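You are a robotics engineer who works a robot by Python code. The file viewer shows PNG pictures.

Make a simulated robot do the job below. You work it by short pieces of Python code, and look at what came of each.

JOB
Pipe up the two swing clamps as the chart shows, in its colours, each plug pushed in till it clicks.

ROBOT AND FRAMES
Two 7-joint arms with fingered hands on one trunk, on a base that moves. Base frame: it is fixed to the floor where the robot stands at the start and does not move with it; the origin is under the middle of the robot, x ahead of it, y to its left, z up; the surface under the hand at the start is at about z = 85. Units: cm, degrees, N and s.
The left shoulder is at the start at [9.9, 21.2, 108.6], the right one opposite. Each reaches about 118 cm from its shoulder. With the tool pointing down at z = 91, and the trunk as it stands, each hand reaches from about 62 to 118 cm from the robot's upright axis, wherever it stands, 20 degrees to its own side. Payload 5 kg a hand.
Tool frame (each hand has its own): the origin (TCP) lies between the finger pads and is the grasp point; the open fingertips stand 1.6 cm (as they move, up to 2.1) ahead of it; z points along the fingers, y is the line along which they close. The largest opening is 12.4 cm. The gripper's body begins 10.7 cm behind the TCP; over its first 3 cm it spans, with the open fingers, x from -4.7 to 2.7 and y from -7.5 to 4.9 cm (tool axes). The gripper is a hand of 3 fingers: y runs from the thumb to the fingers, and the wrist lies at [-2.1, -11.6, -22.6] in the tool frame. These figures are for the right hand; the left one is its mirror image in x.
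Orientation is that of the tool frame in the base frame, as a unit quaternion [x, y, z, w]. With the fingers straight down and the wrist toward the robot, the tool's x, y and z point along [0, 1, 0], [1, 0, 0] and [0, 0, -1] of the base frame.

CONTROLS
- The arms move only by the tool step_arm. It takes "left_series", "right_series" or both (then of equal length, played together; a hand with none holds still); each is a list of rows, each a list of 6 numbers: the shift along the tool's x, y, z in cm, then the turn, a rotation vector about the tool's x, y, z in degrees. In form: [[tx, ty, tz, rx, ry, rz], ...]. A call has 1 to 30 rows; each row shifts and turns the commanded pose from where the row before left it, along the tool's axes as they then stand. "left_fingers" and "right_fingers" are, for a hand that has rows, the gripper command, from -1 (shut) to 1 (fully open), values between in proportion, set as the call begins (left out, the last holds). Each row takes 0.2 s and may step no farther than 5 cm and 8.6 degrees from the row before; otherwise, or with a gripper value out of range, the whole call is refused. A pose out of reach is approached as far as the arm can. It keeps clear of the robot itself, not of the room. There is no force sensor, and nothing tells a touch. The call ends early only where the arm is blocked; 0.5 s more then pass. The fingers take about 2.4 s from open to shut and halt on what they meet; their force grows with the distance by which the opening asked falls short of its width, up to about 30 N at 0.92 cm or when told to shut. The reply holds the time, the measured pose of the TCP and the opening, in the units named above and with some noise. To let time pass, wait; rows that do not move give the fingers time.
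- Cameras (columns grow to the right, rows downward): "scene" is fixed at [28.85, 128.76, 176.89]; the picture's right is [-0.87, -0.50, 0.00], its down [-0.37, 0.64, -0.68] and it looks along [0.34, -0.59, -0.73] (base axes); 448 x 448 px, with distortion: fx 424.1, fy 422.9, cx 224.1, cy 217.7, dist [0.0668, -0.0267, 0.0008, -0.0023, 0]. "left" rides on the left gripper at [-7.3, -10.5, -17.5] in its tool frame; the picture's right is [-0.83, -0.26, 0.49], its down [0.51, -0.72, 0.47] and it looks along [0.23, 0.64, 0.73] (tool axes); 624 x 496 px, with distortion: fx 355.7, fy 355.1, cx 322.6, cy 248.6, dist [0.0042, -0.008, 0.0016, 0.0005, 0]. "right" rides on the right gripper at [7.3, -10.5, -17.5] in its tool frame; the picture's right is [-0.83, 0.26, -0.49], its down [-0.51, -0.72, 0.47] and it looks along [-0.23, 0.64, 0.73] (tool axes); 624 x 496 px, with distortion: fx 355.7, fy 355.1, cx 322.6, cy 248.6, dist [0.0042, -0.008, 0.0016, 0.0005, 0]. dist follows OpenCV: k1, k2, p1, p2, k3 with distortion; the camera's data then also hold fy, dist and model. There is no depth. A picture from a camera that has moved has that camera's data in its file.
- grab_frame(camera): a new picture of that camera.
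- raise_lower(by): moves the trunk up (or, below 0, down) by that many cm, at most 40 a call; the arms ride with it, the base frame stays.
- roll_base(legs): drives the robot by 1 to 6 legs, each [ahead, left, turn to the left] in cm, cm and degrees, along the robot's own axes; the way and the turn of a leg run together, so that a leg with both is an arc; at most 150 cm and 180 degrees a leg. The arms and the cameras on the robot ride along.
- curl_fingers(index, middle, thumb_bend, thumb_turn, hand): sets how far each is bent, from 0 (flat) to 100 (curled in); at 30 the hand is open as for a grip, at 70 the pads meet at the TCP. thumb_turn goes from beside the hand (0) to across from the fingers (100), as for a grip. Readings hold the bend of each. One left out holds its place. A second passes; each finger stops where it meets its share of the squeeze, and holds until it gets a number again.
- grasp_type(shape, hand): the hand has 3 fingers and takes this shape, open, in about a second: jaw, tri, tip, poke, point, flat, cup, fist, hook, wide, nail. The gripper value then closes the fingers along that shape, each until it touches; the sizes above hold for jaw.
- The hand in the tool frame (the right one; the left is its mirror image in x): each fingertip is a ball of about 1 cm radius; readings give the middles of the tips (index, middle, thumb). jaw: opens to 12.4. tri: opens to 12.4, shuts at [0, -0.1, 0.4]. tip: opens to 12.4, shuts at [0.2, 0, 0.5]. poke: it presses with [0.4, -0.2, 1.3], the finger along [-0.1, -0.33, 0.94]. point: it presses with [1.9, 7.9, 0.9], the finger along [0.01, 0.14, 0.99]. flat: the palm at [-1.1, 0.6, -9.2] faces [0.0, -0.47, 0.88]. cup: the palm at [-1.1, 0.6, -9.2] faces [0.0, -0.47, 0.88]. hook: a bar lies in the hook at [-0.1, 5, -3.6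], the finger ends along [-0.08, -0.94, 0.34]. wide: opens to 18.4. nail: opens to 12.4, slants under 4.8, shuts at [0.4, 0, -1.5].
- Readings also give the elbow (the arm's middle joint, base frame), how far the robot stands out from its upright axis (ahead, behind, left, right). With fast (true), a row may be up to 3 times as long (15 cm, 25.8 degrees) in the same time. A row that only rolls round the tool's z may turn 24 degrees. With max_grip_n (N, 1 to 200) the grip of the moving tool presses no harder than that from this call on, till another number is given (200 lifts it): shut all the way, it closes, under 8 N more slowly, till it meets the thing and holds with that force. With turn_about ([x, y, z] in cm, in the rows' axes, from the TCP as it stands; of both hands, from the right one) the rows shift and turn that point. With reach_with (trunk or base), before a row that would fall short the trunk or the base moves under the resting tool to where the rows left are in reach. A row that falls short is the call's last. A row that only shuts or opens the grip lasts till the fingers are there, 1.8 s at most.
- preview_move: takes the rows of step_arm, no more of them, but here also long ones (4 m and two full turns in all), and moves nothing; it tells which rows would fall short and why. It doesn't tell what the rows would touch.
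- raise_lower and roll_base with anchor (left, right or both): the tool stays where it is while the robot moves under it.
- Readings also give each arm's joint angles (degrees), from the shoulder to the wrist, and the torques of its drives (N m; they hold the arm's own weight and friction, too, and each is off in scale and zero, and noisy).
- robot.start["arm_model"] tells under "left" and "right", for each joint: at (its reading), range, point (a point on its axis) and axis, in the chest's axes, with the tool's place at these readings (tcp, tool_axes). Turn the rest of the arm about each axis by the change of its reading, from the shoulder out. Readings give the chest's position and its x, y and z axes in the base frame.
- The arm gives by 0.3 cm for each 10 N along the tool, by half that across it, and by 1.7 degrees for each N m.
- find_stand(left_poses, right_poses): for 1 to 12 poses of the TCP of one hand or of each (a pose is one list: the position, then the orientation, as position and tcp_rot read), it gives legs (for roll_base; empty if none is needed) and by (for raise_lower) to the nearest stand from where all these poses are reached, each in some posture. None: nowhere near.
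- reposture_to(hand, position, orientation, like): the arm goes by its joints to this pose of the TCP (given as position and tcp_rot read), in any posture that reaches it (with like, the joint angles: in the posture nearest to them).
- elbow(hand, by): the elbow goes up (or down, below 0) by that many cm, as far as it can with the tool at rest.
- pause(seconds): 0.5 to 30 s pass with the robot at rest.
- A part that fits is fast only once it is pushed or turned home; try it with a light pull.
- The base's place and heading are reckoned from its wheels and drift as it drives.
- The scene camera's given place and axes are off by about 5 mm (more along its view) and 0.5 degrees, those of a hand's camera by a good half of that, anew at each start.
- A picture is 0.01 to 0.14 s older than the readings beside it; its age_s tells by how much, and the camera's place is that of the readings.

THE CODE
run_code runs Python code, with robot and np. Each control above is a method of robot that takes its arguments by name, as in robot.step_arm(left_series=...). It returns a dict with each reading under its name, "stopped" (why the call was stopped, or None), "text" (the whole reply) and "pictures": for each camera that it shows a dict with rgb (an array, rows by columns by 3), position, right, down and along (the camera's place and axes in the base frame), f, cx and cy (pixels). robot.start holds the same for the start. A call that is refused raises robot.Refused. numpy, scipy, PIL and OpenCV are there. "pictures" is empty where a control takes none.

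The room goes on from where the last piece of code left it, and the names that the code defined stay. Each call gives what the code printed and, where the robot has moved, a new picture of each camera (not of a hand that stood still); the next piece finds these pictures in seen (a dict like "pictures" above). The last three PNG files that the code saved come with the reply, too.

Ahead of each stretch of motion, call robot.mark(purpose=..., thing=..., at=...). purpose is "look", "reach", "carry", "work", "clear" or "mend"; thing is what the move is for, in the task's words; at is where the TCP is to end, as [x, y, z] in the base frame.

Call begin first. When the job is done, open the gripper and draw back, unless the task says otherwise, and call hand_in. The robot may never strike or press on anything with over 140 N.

Request:
begin()

```text
The code runs in /workdir/runs/start0.
time_s: 0.0
left_position: [48.07, 59.62, 119.56]
left_tcp_rot: [0.707, 0.708, 0.0, 0.0]
left_gripper_width: 12.35
left_shape: jaw
left_bend: [30.0, 30.0, 30.0, 97.0]
left_fingertips: [[-0.84, 7.05, 0.42], [1.55, 7.04, 0.52], [0.02, -7.23, 0.26]]
left_joint angles: [35.7, 83.3, 55.3, 109.5, 90.9, -108.4, 14.8]
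left_joint torques: [10.93, 35.31, 9.23, -1.91, -0.59, 1.39, 0.25]
left_elbow: [11.8, 68.84, 105.97]
right_position: [68.53, 11.25, 116.03]
right_tcp_rot: [0.707, 0.707, 0.001, -0.001]
right_gripper_width: 12.37
right_shape: jaw
right_bend: [30.0, 30.0, 30.0, 97.0]
right_fingertips: [[0.88, 7.1, 0.43], [-1.62, 7.21, 0.43], [0.05, -7.2, 0.21]]
right_joint angles: [133.8, 13.5, -60.3, 102.1, 64.0, -115.2, 75.2]
right_joint torques: [37.13, -4.42, 22.87, -5.28, -1.18, 1.06, 0.44]
right_elbow: [56.43, -28.73, 116.61]
trunk travel left (down, up): [-27.5, 28.8]
robot x, y, heading: [0.15, -0.05, 0.0]
stands out: [78.0, 29.7, 76.3, 37.3]
chest position: [8.25, -0.01, 109.81]
chest axes: [[0.8074, 0.0, -0.59], [0.0, 1.0, 0.0], [0.59, 0.0, 0.8074]]
at 0 s; pictures: scene, right, left
```

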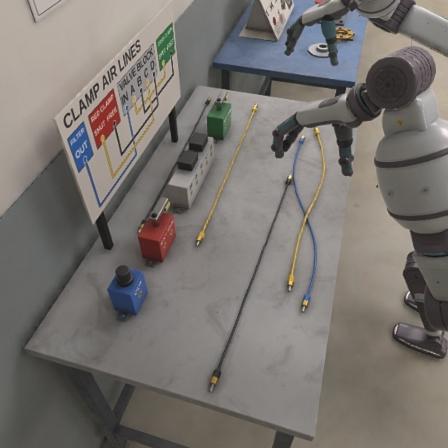

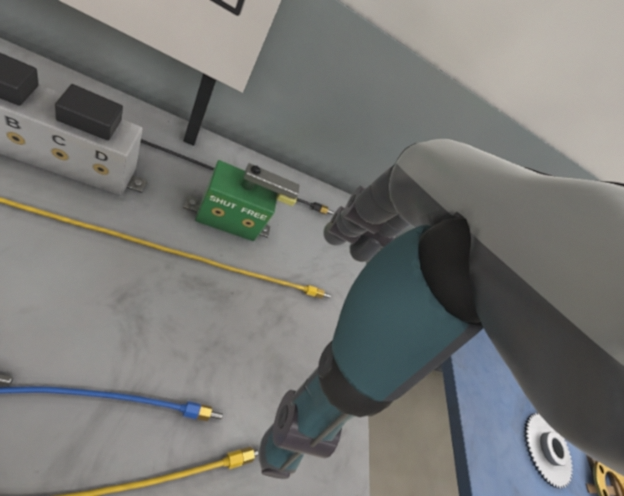

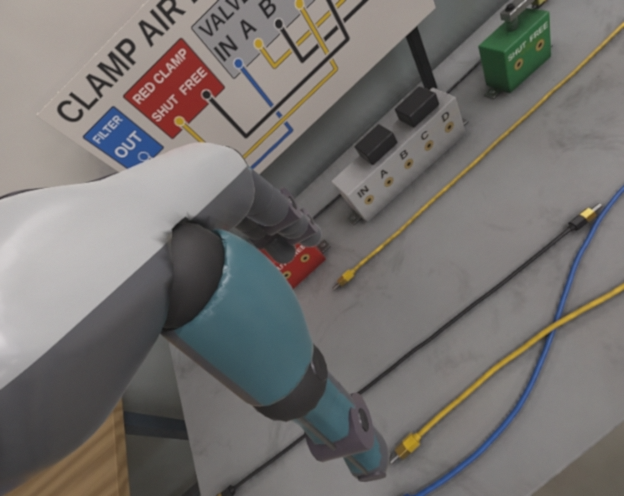

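```python
import numpy as np, cv2
from PIL import Image
print(robot.start.keys())
print(robot.start['arm_model'])
P=robot.start['pictures']
for k,v in P.items():
    print(k,{a:(b if a!='rgb' else b.shape) for a,b in v.items()})
def crop(p,x0,y0,x1,y1,s,name):
    im=p['rgb'] if isinstance(p,dict) else p
    c=im[y0:y1,x0:x1]
    c=cv2.resize(c,None,fx=s,fy=s,interpolation=cv2.INTER_CUBIC)
    Image.fromarray(c).save(name)
crop(P['scene'],40,0,240,230,5,'a.png')
crop(P['left'],30,0,450,200,3,'b.png')
crop(P['scene'],90,70,370,410,4,'c.png')
```

```text
dict_keys(['stopped', 'text', 'time_s', 'left_position', 'left_tcp_rot', 'left_gripper_width', 'left_shape', 'left_bend', 'left_fingertips', 'left_joint angles', 'left_joint torques', 'left_elbow', 'right_position', 'right_tcp_rot', 'right_gripper_width', 'right_shape', 'right_bend', 'right_fingertips', 'right_joint angles', 'right_joint torques', 'right_elbow', 'trunk travel left (down, up)', 'robot x, y, heading', 'stands out', 'chest position', 'chest axes', 'pictures', 'arm_model'])
{'left': {'at': [35.7, 83.35, 55.33, 109.51, 90.87, -108.41, 14.78], 'range': [[-66.0, 170.0], [-23.0, 147.0], [-147.0, 147.0], [2.0, 144.0], [-164.0, 164.0], [-115.0, 115.0], [-172.0, 172.0]], 'point': [[2.0, 12.79, 0.0], [2.0, 21.17, 0.0], [2.97, 35.43, -1.35], [5.18, 69.03, -0.93], [4.88, 69.09, 13.65], [3.78, 61.82, 42.77], [9.05, 61.82, 41.17]], 'axis': [[0.0, -1.0, 0.0], [0.8121, 0.0, 0.5835], [-0.0676, -0.9933, 0.0941], [0.9976, -0.0659, 0.021], [0.0364, 0.242, -0.9696], [-0.0739, -0.9669, -0.2441], [-0.9571, 0.0, 0.2897]], 'slides': [False, False, False, False, False, False, False], 'tcp': [26.44, 59.69, 31.39], 'tool_axes': [[0.0, 1.0, 0.0], [0.8074, 0.0, 0.59], [0.59, 0.0, -0.8074]]}, 'right': {'at': [133.78, 13.5, -60.32, 102.15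, 64.05, -115.17, 75.18], 'range': [[-66.0, 170.0], [-23.0, 147.0], [-147.0, 147.0], [2.0, 144.0], [-164.0, 164.0], [-115.0, 115.0], [-172.0, 172.0]], 'point': [[2.0, -12.8, 0.0], [2.0, -21.17, 0.0], [12.07, -24.52, 9.66], [34.88, -29.31, 33.98], [32.4, -17.13, 41.59], [22.2, 9.15, 51.96], [27.46, 9.15, 50.36]], 'axis': [[0.0, -1.0, 0.0], [0.692, 0.0, -0.7219], [0.702, -0.2335, 0.6728], [-0.6846, -0.4815, 0.5472], [-0.3395, 0.875, 0.3452], [0.2803, -0.2562, 0.9251], [0.957, -0.0002, -0.29]], 'slides': [False, False, False, False, False, False, False], 'tcp': [44.85, 11.28, 40.57], 'tool_axes': [[0.0003, 1.0, 0.0003], [0.8076, -0.0004, 0.5898], [0.5898, 0.0, -0.8076]]}}
scene {'position': array([ 28.85, 128.76, 176.89]), 'right': array([-0.8657, -0.5005,  0.    ]), 'down': array([-0.3675,  0.6356, -0.679 ]), 'along': array([ 0.3398, -0.5878, -0.7342]), 'f': 424.1, 'cx': 224.1, 'cy': 217.7, 'fy': 422.9, 'dist': array([ 0.0668, -0.0267,  0.0008, -0.0023,  0.    ]), 'model': 'radial', 'age_s': 0.081, 'rgb': (448, 448, 3)}
right {'position': array([ 58.  ,  18.69, 133.75]), 'right': array([ 0.2613, -0.8308,  0.4913]), 'down': array([-0.7225, -0.5059, -0.4713]), 'along': array([ 0.6401, -0.2319, -0.7325]), 'f': 355.7, 'cx': 322.6, 'cy': 248.6, 'fy': 355.1, 'dist': array([ 0.0042, -0.008 ,  0.0016,  0.0005,  0.    ]), 'model': 'radial', 'age_s': 0.022, 'rgb': (496, 624, 3)}
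left {'position': array([ 37.7 ,  52.57, 137.02]), 'right': array([-0.2623, -0.8303, -0.4916]), 'down': array([-0.7213,  0.5072, -0.4718]), 'along': array([ 0.6411,  0.2309, -0.732 ]), 'f': 355.7, 'cx': 322.6, 'cy': 248.6, 'fy': 355.1, 'dist': array([ 0.0042, -0.008 ,  0.0016,  0.0005,  0.    ]), 'model': 'radial', 'age_s': 0.017, 'rgb': (496, 624, 3)}
at 0 s; pictures: a.png, b.png, c.png
```

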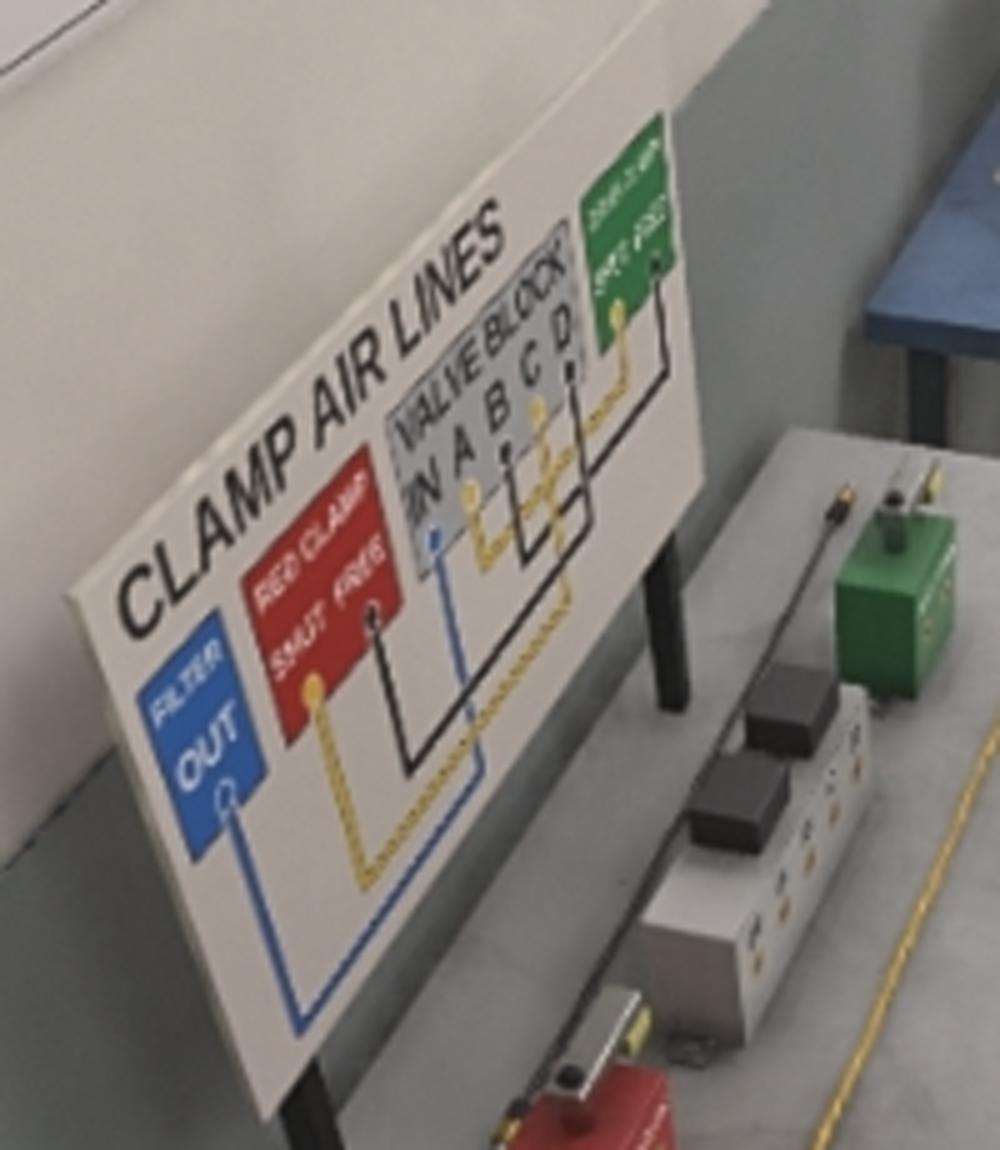

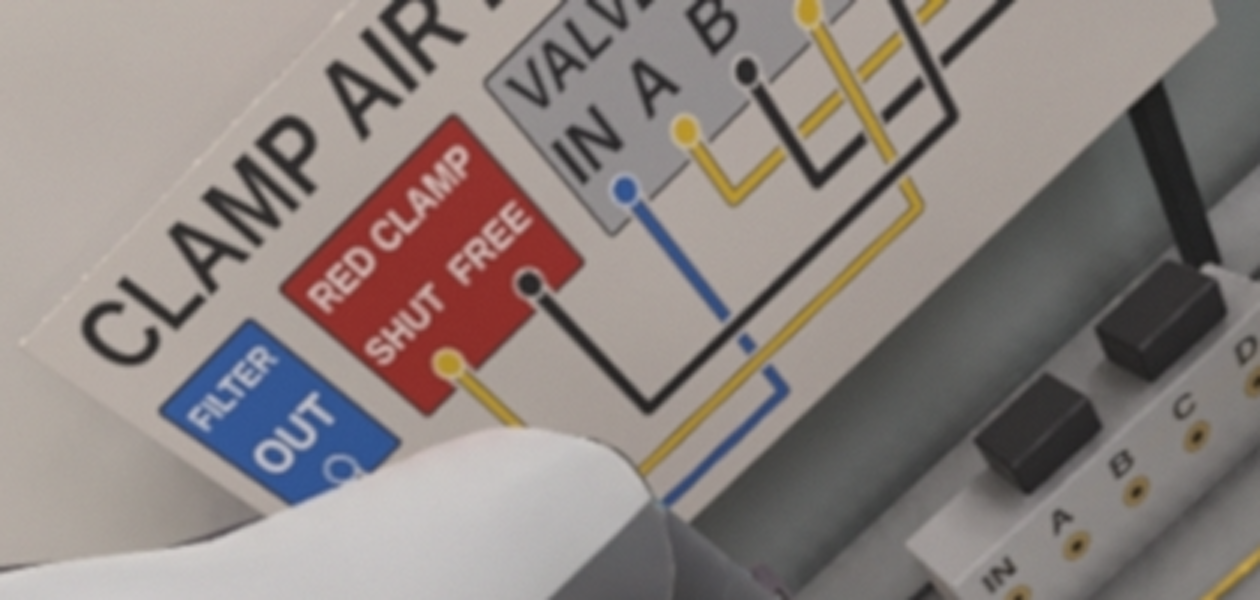

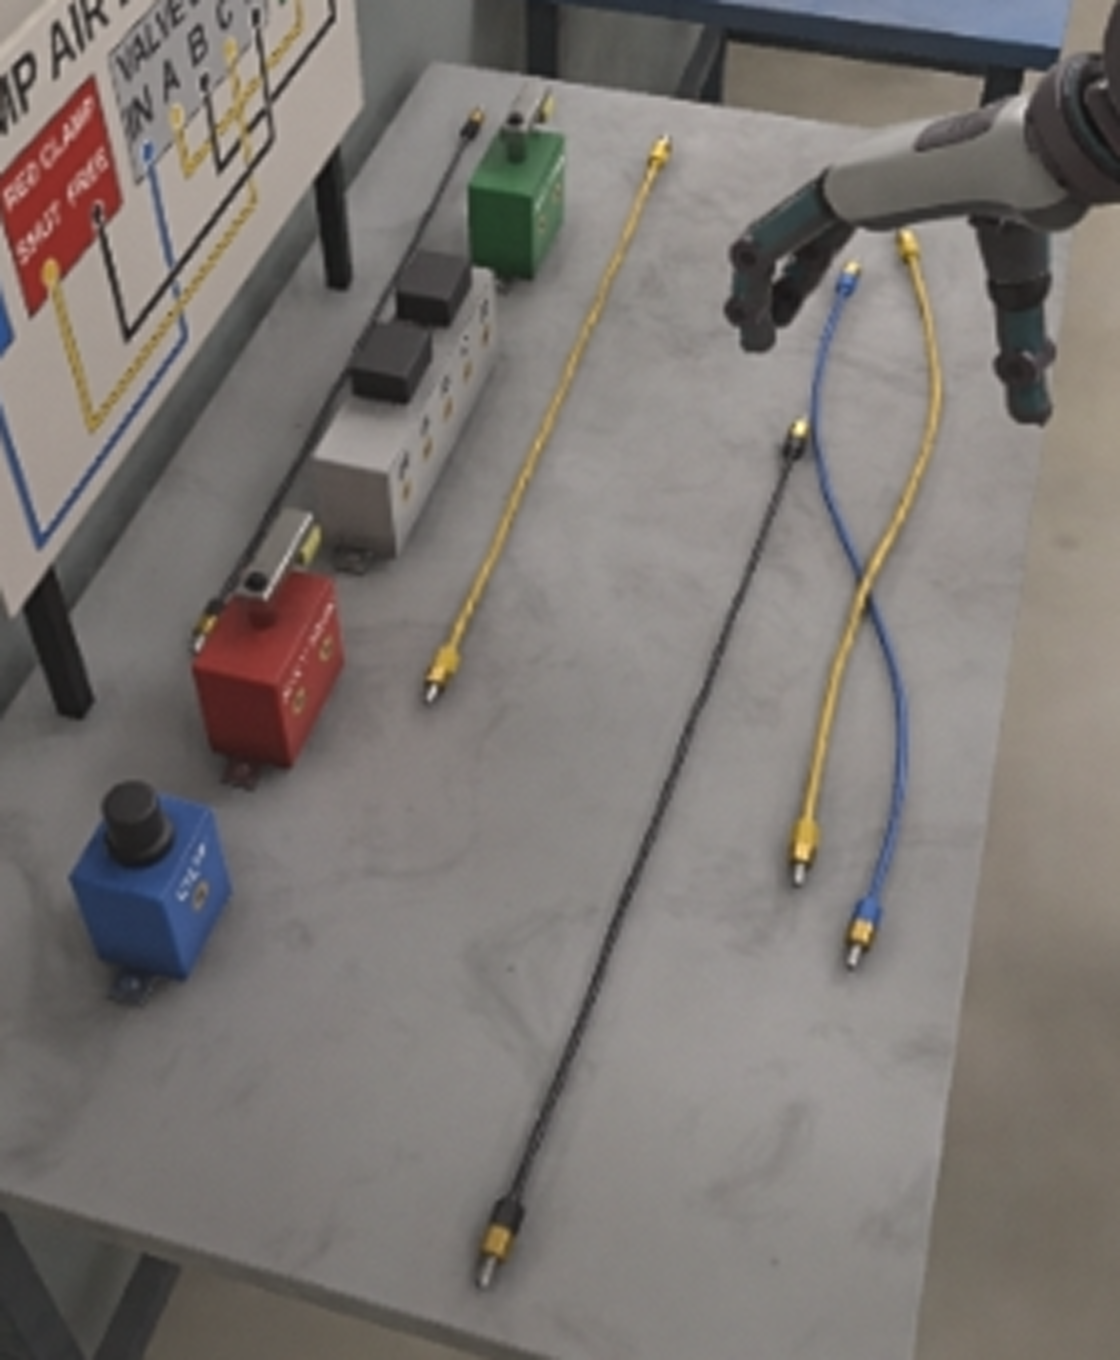

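```python
from scipy.spatial.transform import Rotation as Rot
from scipy.optimize import least_squares
def Kd(p):
    return np.array([[p['f'],0,p['cx']],[0,p['fy'],p['cy']],[0,0,1.]]), np.array(p['dist'],float)
def camR(p):
    R=np.array([p['right'],p['down'],p['along']]).T
    u,s,vt=np.linalg.svd(R); return u@vt
def ray(p,u,v):
    K,d=Kd(p)
    n=cv2.undistortPoints(np.array([[[u,v]]],float),K,d).ravel()
    r=camR(p)@np.array([n[0],n[1],1.]); return np.array(p['position'],float), r/np.linalg.norm(r)
def proj(p,X):
    K,d=Kd(p); X=np.atleast_2d(np.array(X,float))
    Xc=(X-p['position'])@camR(p)
    uv,_=cv2.projectPoints(Xc,np.zeros(3),np.zeros(3),K,d)
    return uv.reshape(-1,2).squeeze()
def onz(p,u,v,z):
    o,r=ray(p,u,v); return o+r*(z-o[2])/r[2]
def tri(obs):
    A=np.zeros((3,3));b=np.zeros(3)
    for p,u,v in obs:
        o,r=ray(p,u,v); M=np.eye(3)-np.outer(r,r); A+=M;b+=M@o
    X=np.linalg.solve(A,b)
    return X,[np.round(proj(p,X)-[u,v],1) for p,u,v in obs]
np.set_printoptions(precision=2,suppress=True,linewidth=160)
def gcrop(p,x0,y0,x1,y1,s,name=None,step=10,pts=None,gamma=1.0):
    im=p['rgb'] if isinstance(p,dict) else p
    x0=int(max(0,x0));y0=int(max(0,y0));x1=int(min(im.shape[1],x1));y1=int(min(im.shape[0],y1))
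    c=cv2.resize(im[y0:y1,x0:x1],None,fx=s,fy=s,interpolation=cv2.INTER_CUBIC).copy()
    if gamma!=1: c=(255*(c/255.)**gamma).astype(np.uint8)
    for x in range((x0//step+1)*step,x1,step):
        X=int((x-x0+.5)*s); cv2.line(c,(X,0),(X,7),(255,0,255),1); cv2.line(c,(X,c.shape[0]-7),(X,c.shape[0]),(255,0,255),1)
        if (x//step)%2==0: cv2.putText(c,str(x),(X-14,20),0,0.42,(255,0,255),1)
    for y in range((y0//step+1)*step,y1,step):
        Y=int((y-y0+.5)*s); cv2.line(c,(0,Y),(7,Y),(255,0,255),1); cv2.line(c,(c.shape[1]-7,Y),(c.shape[1],Y),(255,0,255),1)
        if (y//step)%2==0: cv2.putText(c,str(y),(9,Y+4),0,0.42,(255,0,255),1)
    if pts is not None:
        for q in np.atleast_2d(pts):
            cv2.drawMarker(c,(int((q[0]-x0+.5)*s),int((q[1]-y0+.5)*s)),(0,255,0),cv2.MARKER_CROSS,9,1)
    if name: Image.fromarray(c).save(name)
    return c
P0=P
gcrop(P['left'],320,0,580,240,5,'a.png')
gcrop(P['right'],0,40,350,320,4,'b.png')
gcrop(P['scene'],100,85,260,330,6,'c.png')
```

```text
at 0 s; pictures: a.png, b.png, c.png
```

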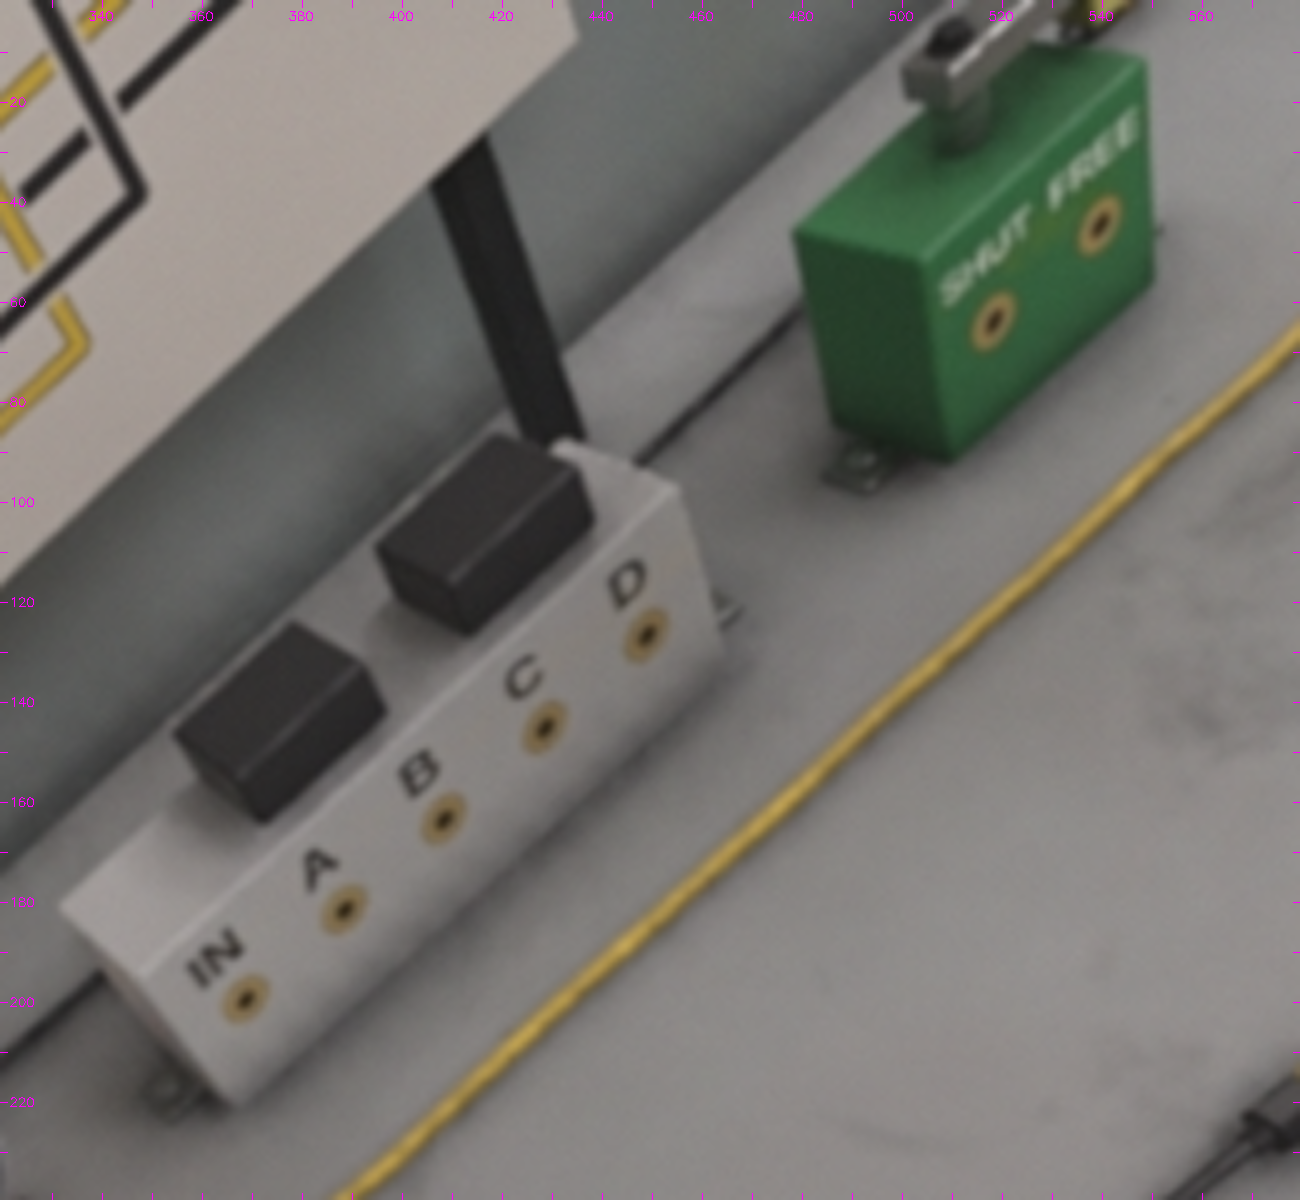

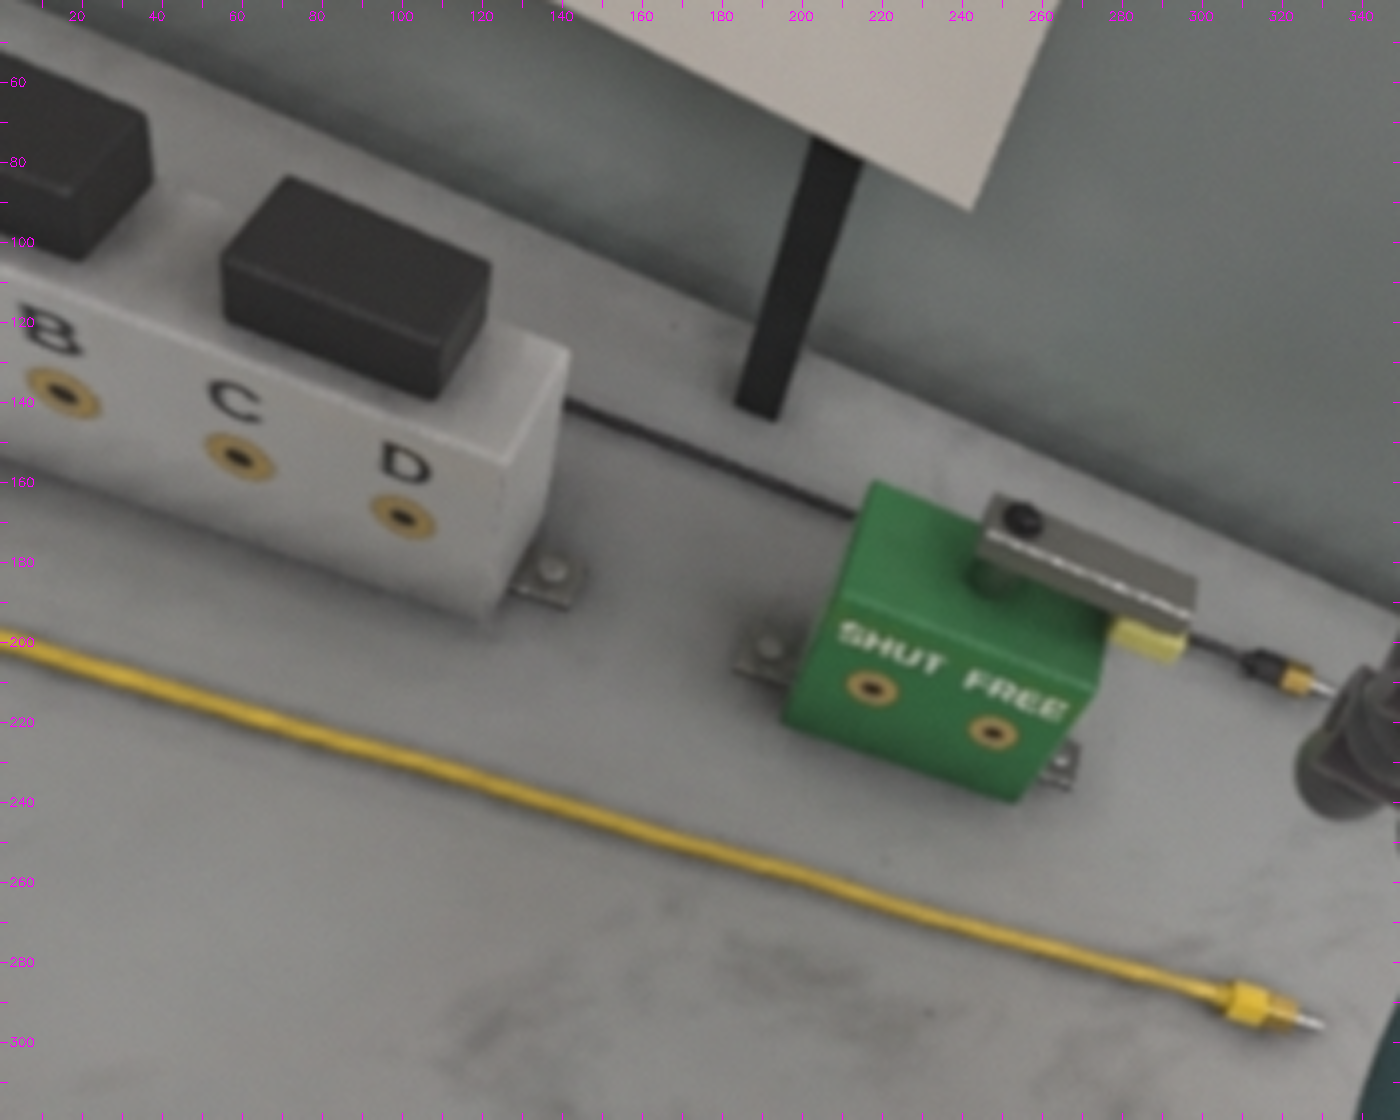

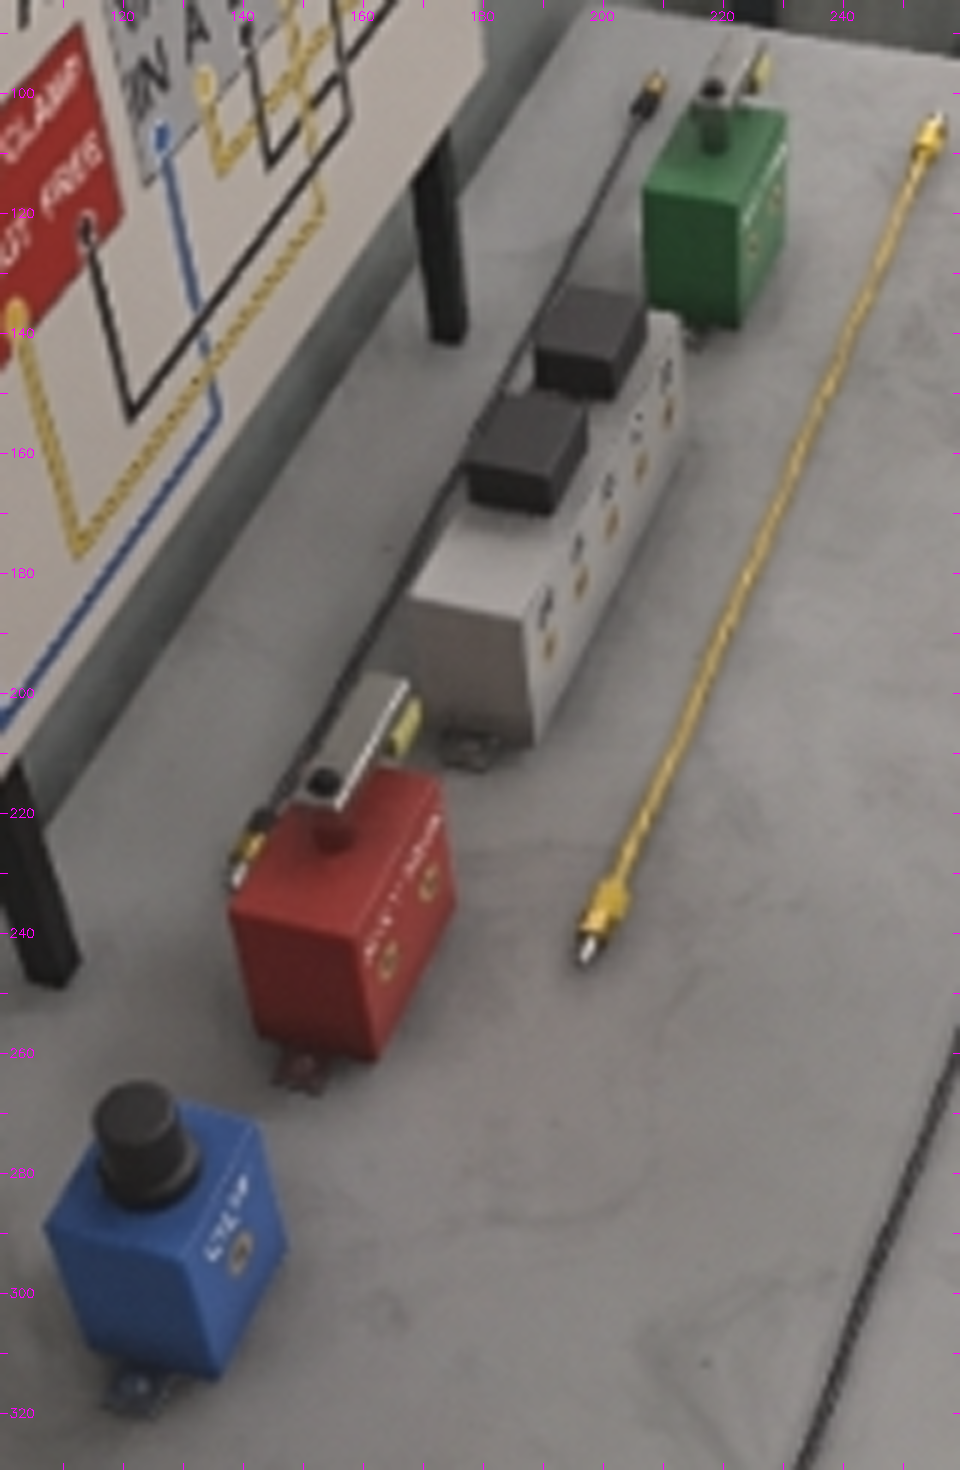

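```python
def dark(p,u,v,r=3):
    im=p['rgb'].astype(float); g=im[...,0]*.6+im[...,1]*.4
    for it in range(3):
        U,V=np.meshgrid(np.arange(int(round(u))-r,int(round(u))+r+1),np.arange(int(round(v))-r,int(round(v))+r+1))
        G=g[V,U]; m=(U-u)**2+(V-v)**2<=r*r
        lo=G[m].min(); hi=np.percentile(G[m],85)
        w=np.clip((lo+0.65*(hi-lo))-G,0,None)*m
        u=(w*U).sum()/w.sum(); v=(w*V).sum()/w.sum()
    return u,v
L,Rr,S=P0['left'],P0['right'],P0['scene']
def px(x0,y0,s,X,Y): return (x0+X/s-.5,y0+Y/s-.5)
oL={'IN':px(320,0,5,246,999),'A':px(320,0,5,345,910),'B':px(320,0,5,443,819),'C':px(320,0,5,545,727),'D':px(320,0,5,647,635),'GS':px(320,0,5,994,321),'GF':px(320,0,5,1100,225)}
oR={'B':px(0,40,4,63,393),'C':px(0,40,4,239,457),'D':px(0,40,4,403,517),'GS':px(0,40,4,872,689),'GF':px(0,40,4,993,733)}
oS={'IN':px(100,85,6,549,646),'A':px(100,85,6,581,584),'B':px(100,85,6,612,523),'C':px(100,85,6,641,467),'D':px(100,85,6,669,412),'GS':px(100,85,6,754,245),'GF':px(100,85,6,776,201),'RS':px(100,85,6,388,962),'RF':px(100,85,6,429,882),'F':px(100,85,6,239,1254)}
oL={k:dark(L,*v) for k,v in oL.items()}; oR={k:dark(Rr,*v) for k,v in oR.items()}
for k in oL:
    obs=[(L,*oL[k])]+([(Rr,*oR[k])] if k in oR else [])
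    if len(obs)>1: print(k,'LR',*tri(obs))
    print(k,'all',*tri(obs+[(S,*oS[k])]))
gcrop(L,260,220,380,310,8,'a.png')
a=gcrop(L,540,180,624,260,6); b=gcrop(L,370,410,454,490,6); c=gcrop(Rr,170,385,280,480,5)
def hcat(*ims):
    H=max(i.shape[0] for i in ims)
    return np.hstack([np.pad(i,((0,H-i.shape[0]),(0,4),(0,0))) for i in ims])
def save(im,n): Image.fromarray(im).save(n)
save(hcat(a,b,c),'b.png')
```

```text
IN all [82.17 55.92 90.95] [array([0.1, 0.4]), array([-0.1, -0.2])]
A all [83.2  51.42 91.04] [array([0.1, 0.5]), array([-0.1, -0.3])]
B LR [85.7  46.77 89.92] [array([-0.2, -0.1]), array([-0. ,  0.3])]
B all [84.92 46.49 90.61] [array([ 1.9, -1. ]), array([-3.8,  1.1]), array([-1.3, -0.3])]
C LR [86.79 42.13 90.01] [array([-0.1, -0.1]), array([-0. ,  0.2])]
C all [86.   41.93 90.65] [array([ 2. , -0.8]), array([-3.4,  1.2]), array([-1.3, -0.5])]
D LR [87.91 37.51 90.05] [array([0., 0.]), array([ 0. , -0.1])]
D all [87.05 37.37 90.75] [array([ 2.2, -0.8]), array([-3.2,  1. ]), array([-1.4, -0.5])]
GS LR [91.57 22.2  90.25] [array([0.4, 0.2]), array([ 0.1, -0.5])]
GS all [90.45 22.35 91.15] [array([ 3.1, -1.2]), array([-2.7,  0.6]), array([-1.3, -0.5])]
GF LR [92.6  17.63 90.38] [array([0.4, 0.3]), array([ 0.1, -0.6])]
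GF all [91.51 17.88 91.2 ] [array([ 3. , -0.8]), array([-2.4,  0.6]), array([-1.2, -0.6])]
at 0 s; pictures: a.png, b.png
```

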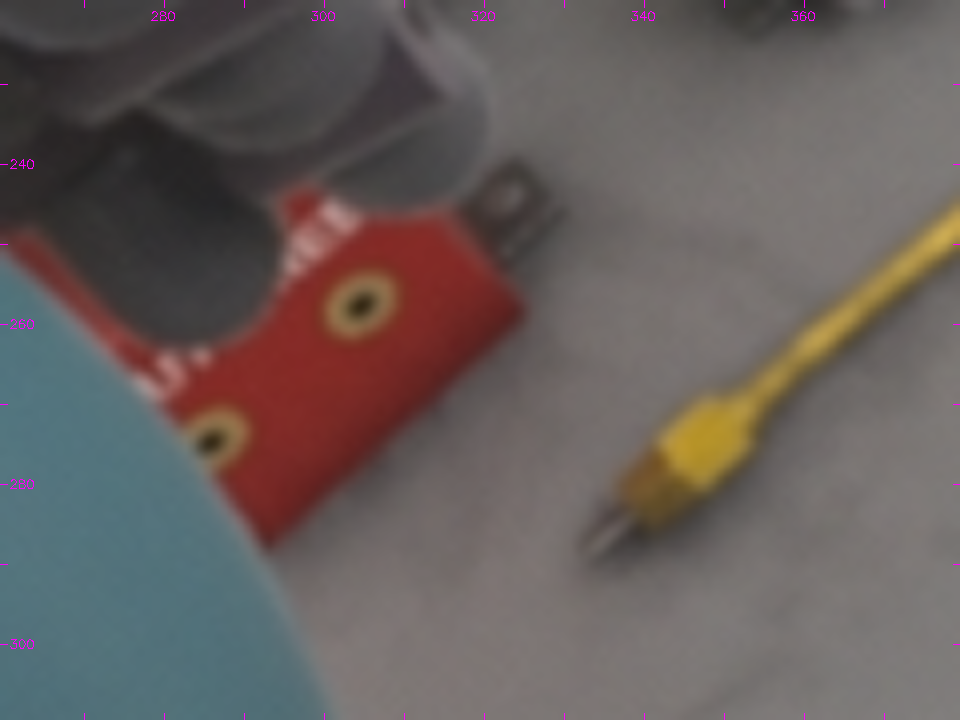

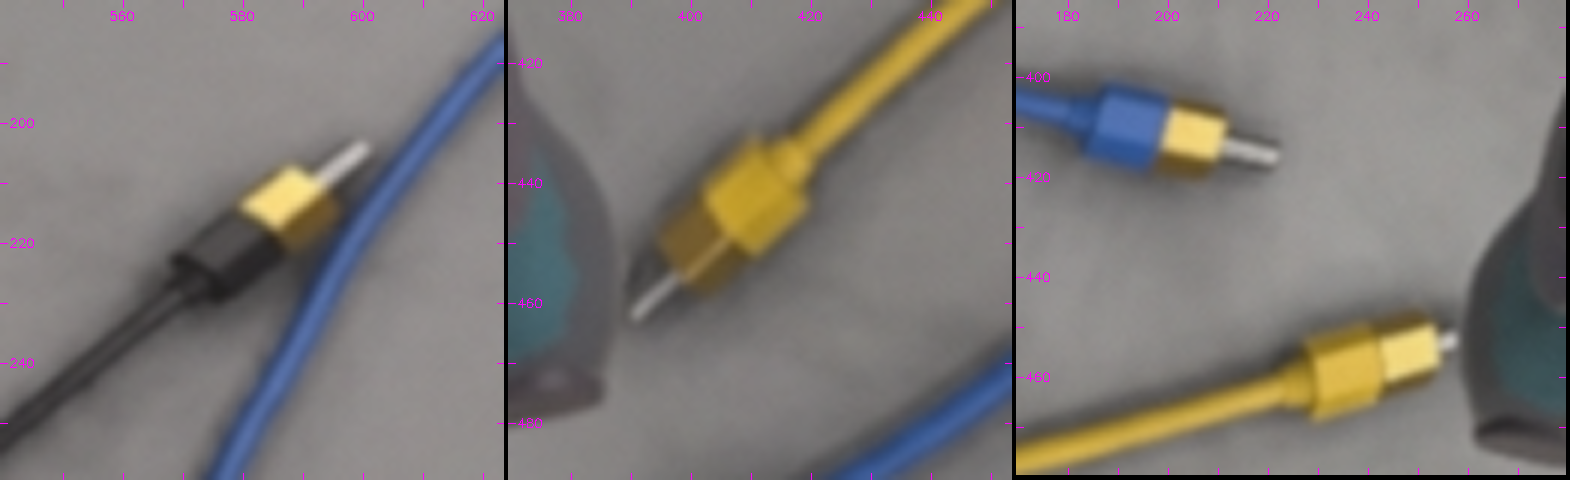

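```python
oL['RS']=dark(L,*px(260,220,8,210,441),r=2); oL['RF']=dark(L,*px(260,220,8,361,304))
for k in ['RS','RF']: print(k,*tri([(L,*oL[k]),(S,*oS[k])]))
for k in ['IN','A','B','C','D','GS','GF']: print(k,*tri([(L,*oL[k]),(S,*oS[k])]))
print('Y1 tipL',*tri([(L,*px(260,220,8,585,555)),(S,*px(100,85,6,581,962))]))
print('Y1 tipR',*tri([(Rr,*px(0,40,4,1324,1025)),(S,*px(100,85,6,940,113))]))
print('K1 tipR',*tri([(L,*px(540,180,6,367,148)),(Rr,12,379)]))
print('valve corner',*tri([(L,*px(320,0,5,233,1108)),(S,*px(100,85,6,535,748))]))
print('green corner',*tri([(L,*px(320,0,5,948,463)),(Rr,*px(0,40,4,781,722))]),*tri([(L,*px(320,0,5,948,463)),(S,*px(100,85,6,739,329))]))
print('green top corner',*tri([(L,*px(320,0,5,921,262)),(Rr,*px(0,40,4,838,592))]),*tri([(L,*px(320,0,5,921,262)),(S,*px(100,85,6,738,205))]))
print('chart corner',*tri([(L,*px(320,0,5,579,40)),(Rr,*px(0,40,4,973,211))]),*tri([(L,*px(320,0,5,579,40)),(S,*px(100,85,6,487,65))]))
def ortho(p,z,xr=(20,120),yr=(-10,120),s=10,grid=10):
    # image up = +x, image left = +y
    xs=np.arange(xr[1],xr[0],-1/s); ys=np.arange(yr[1],yr[0],-1/s)
    Y,X=np.meshgrid(ys,xs)
    pts=np.stack([X,Y,np.full_like(X,z)],-1).reshape(-1,3)
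    Xc=(pts-p['position'])@camR(p)
    x=Xc[:,0]/Xc[:,2]; y=Xc[:,1]/Xc[:,2]; r2=x*x+y*y
    k1,k2,p1,p2,k3=p['dist']; f=1+k1*r2+k2*r2*r2
    u=p['f']*(x*f+2*p1*x*y+p2*(r2+2*x*x))+p['cx']; v=p['fy']*(y*f+p1*(r2+2*y*y)+2*p2*x*y)+p['cy']
    bad=(Xc[:,2]<=0)|(r2>1.6); u[bad]=-10
    im=cv2.remap(p['rgb'],u.reshape(X.shape).astype(np.float32),v.reshape(X.shape).astype(np.float32),cv2.INTER_CUBIC).copy()
    if grid:
        ov=im.copy()
        for gx in np.arange(np.ceil(xr[0]/grid)*grid,xr[1],grid):
            r=int((xr[1]-gx)*s); cv2.line(ov,(0,r),(im.shape[1],r),(0,255,255),1); cv2.putText(im,'%g'%gx,(2,r-2),0,.45,(255,0,255),1); cv2.putText(ov,'%g'%gx,(2,r-2),0,.45,(255,0,255),1)
        for gy in np.arange(np.ceil(yr[0]/grid)*grid,yr[1],grid):
            c=int((yr[1]-gy)*s); cv2.line(ov,(c,0),(c,im.shape[0]),(0,255,255),1); cv2.putText(im,'%g'%gy,(c+2,14),0,.45,(255,0,255),1); cv2.putText(ov,'%g'%gy,(c+2,14),0,.45,(255,0,255),1)
        im=cv2.addWeighted(im,.75,ov,.25,0)
    return im
save(ortho(S,86,(15,120),(-10,125),10),'a.png')
save(ortho(L,86,(15,120),(-10,125),10),'b.png')
save(ortho(Rr,86,(15,120),(-10,125),10),'c.png')
```

```text
RS [77.72 75.66 90.32] [array([0.1, 0.4]), array([-0.2, -0.2])]
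RF [78.75 71.06 90.46] [array([0.1, 0.3]), array([-0.1, -0.2])]
IN [82.17 55.92 90.95] [array([0.1, 0.4]), array([-0.1, -0.2])]
A [83.2  51.42 91.04] [array([0.1, 0.5]), array([-0.1, -0.3])]
B [84.16 46.96 91.27] [array([0.1, 0.5]), array([-0.1, -0.3])]
C [85.19 42.48 91.35] [array([0.1, 0.7]), array([-0.2, -0.4])]
D [86.15 38.06 91.54] [array([0.1, 0.7]), array([-0.1, -0.4])]
GS [89.26 23.56 92.23] [array([0. , 0.6]), array([-0.1, -0.3])]
GF [90.32 19.17 92.26] [array([-0. ,  0.9]), array([-0.1, -0.4])]
Y1 tipL [72.14 69.18 86.91] [array([0.3, 0.7]), array([-0.3, -0.4])]
Y1 tipR [89.35  0.41 88.33] [array([-1.3,  2.2]), array([-0.8, -0.8])]
K1 tipR [63.04 29.58 86.51] [array([-1.3, -0.5]), array([-0.3,  1.6])]
valve corner [81.65 58.61 86.7 ] [array([0.4, 1.3]), array([-0.5, -0.8])]
green corner [91.17 24.62 86.09] [array([0.4, 0.2]), array([ 0.1, -0.6])] [88.96 25.85 88.08] [array([0.1, 1. ]), array([-0.2, -0.5])]
green top corner [91.17 24.6  94.51] [array([0.4, 0.3]), array([ 0.1, -0.6])] [88.97 25.82 96.27] [array([0. , 0.5]), array([-0. , -0.2])]
chart corner [105.51  28.1  100.32] [array([0.3, 0.3]), array([ 0.1, -0.5])] [102.71  29.1  102.09] [array([-0. , -1.1]), array([0.1, 0.5])]
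at 0 s; pictures: a.png, b.png, c.png
```

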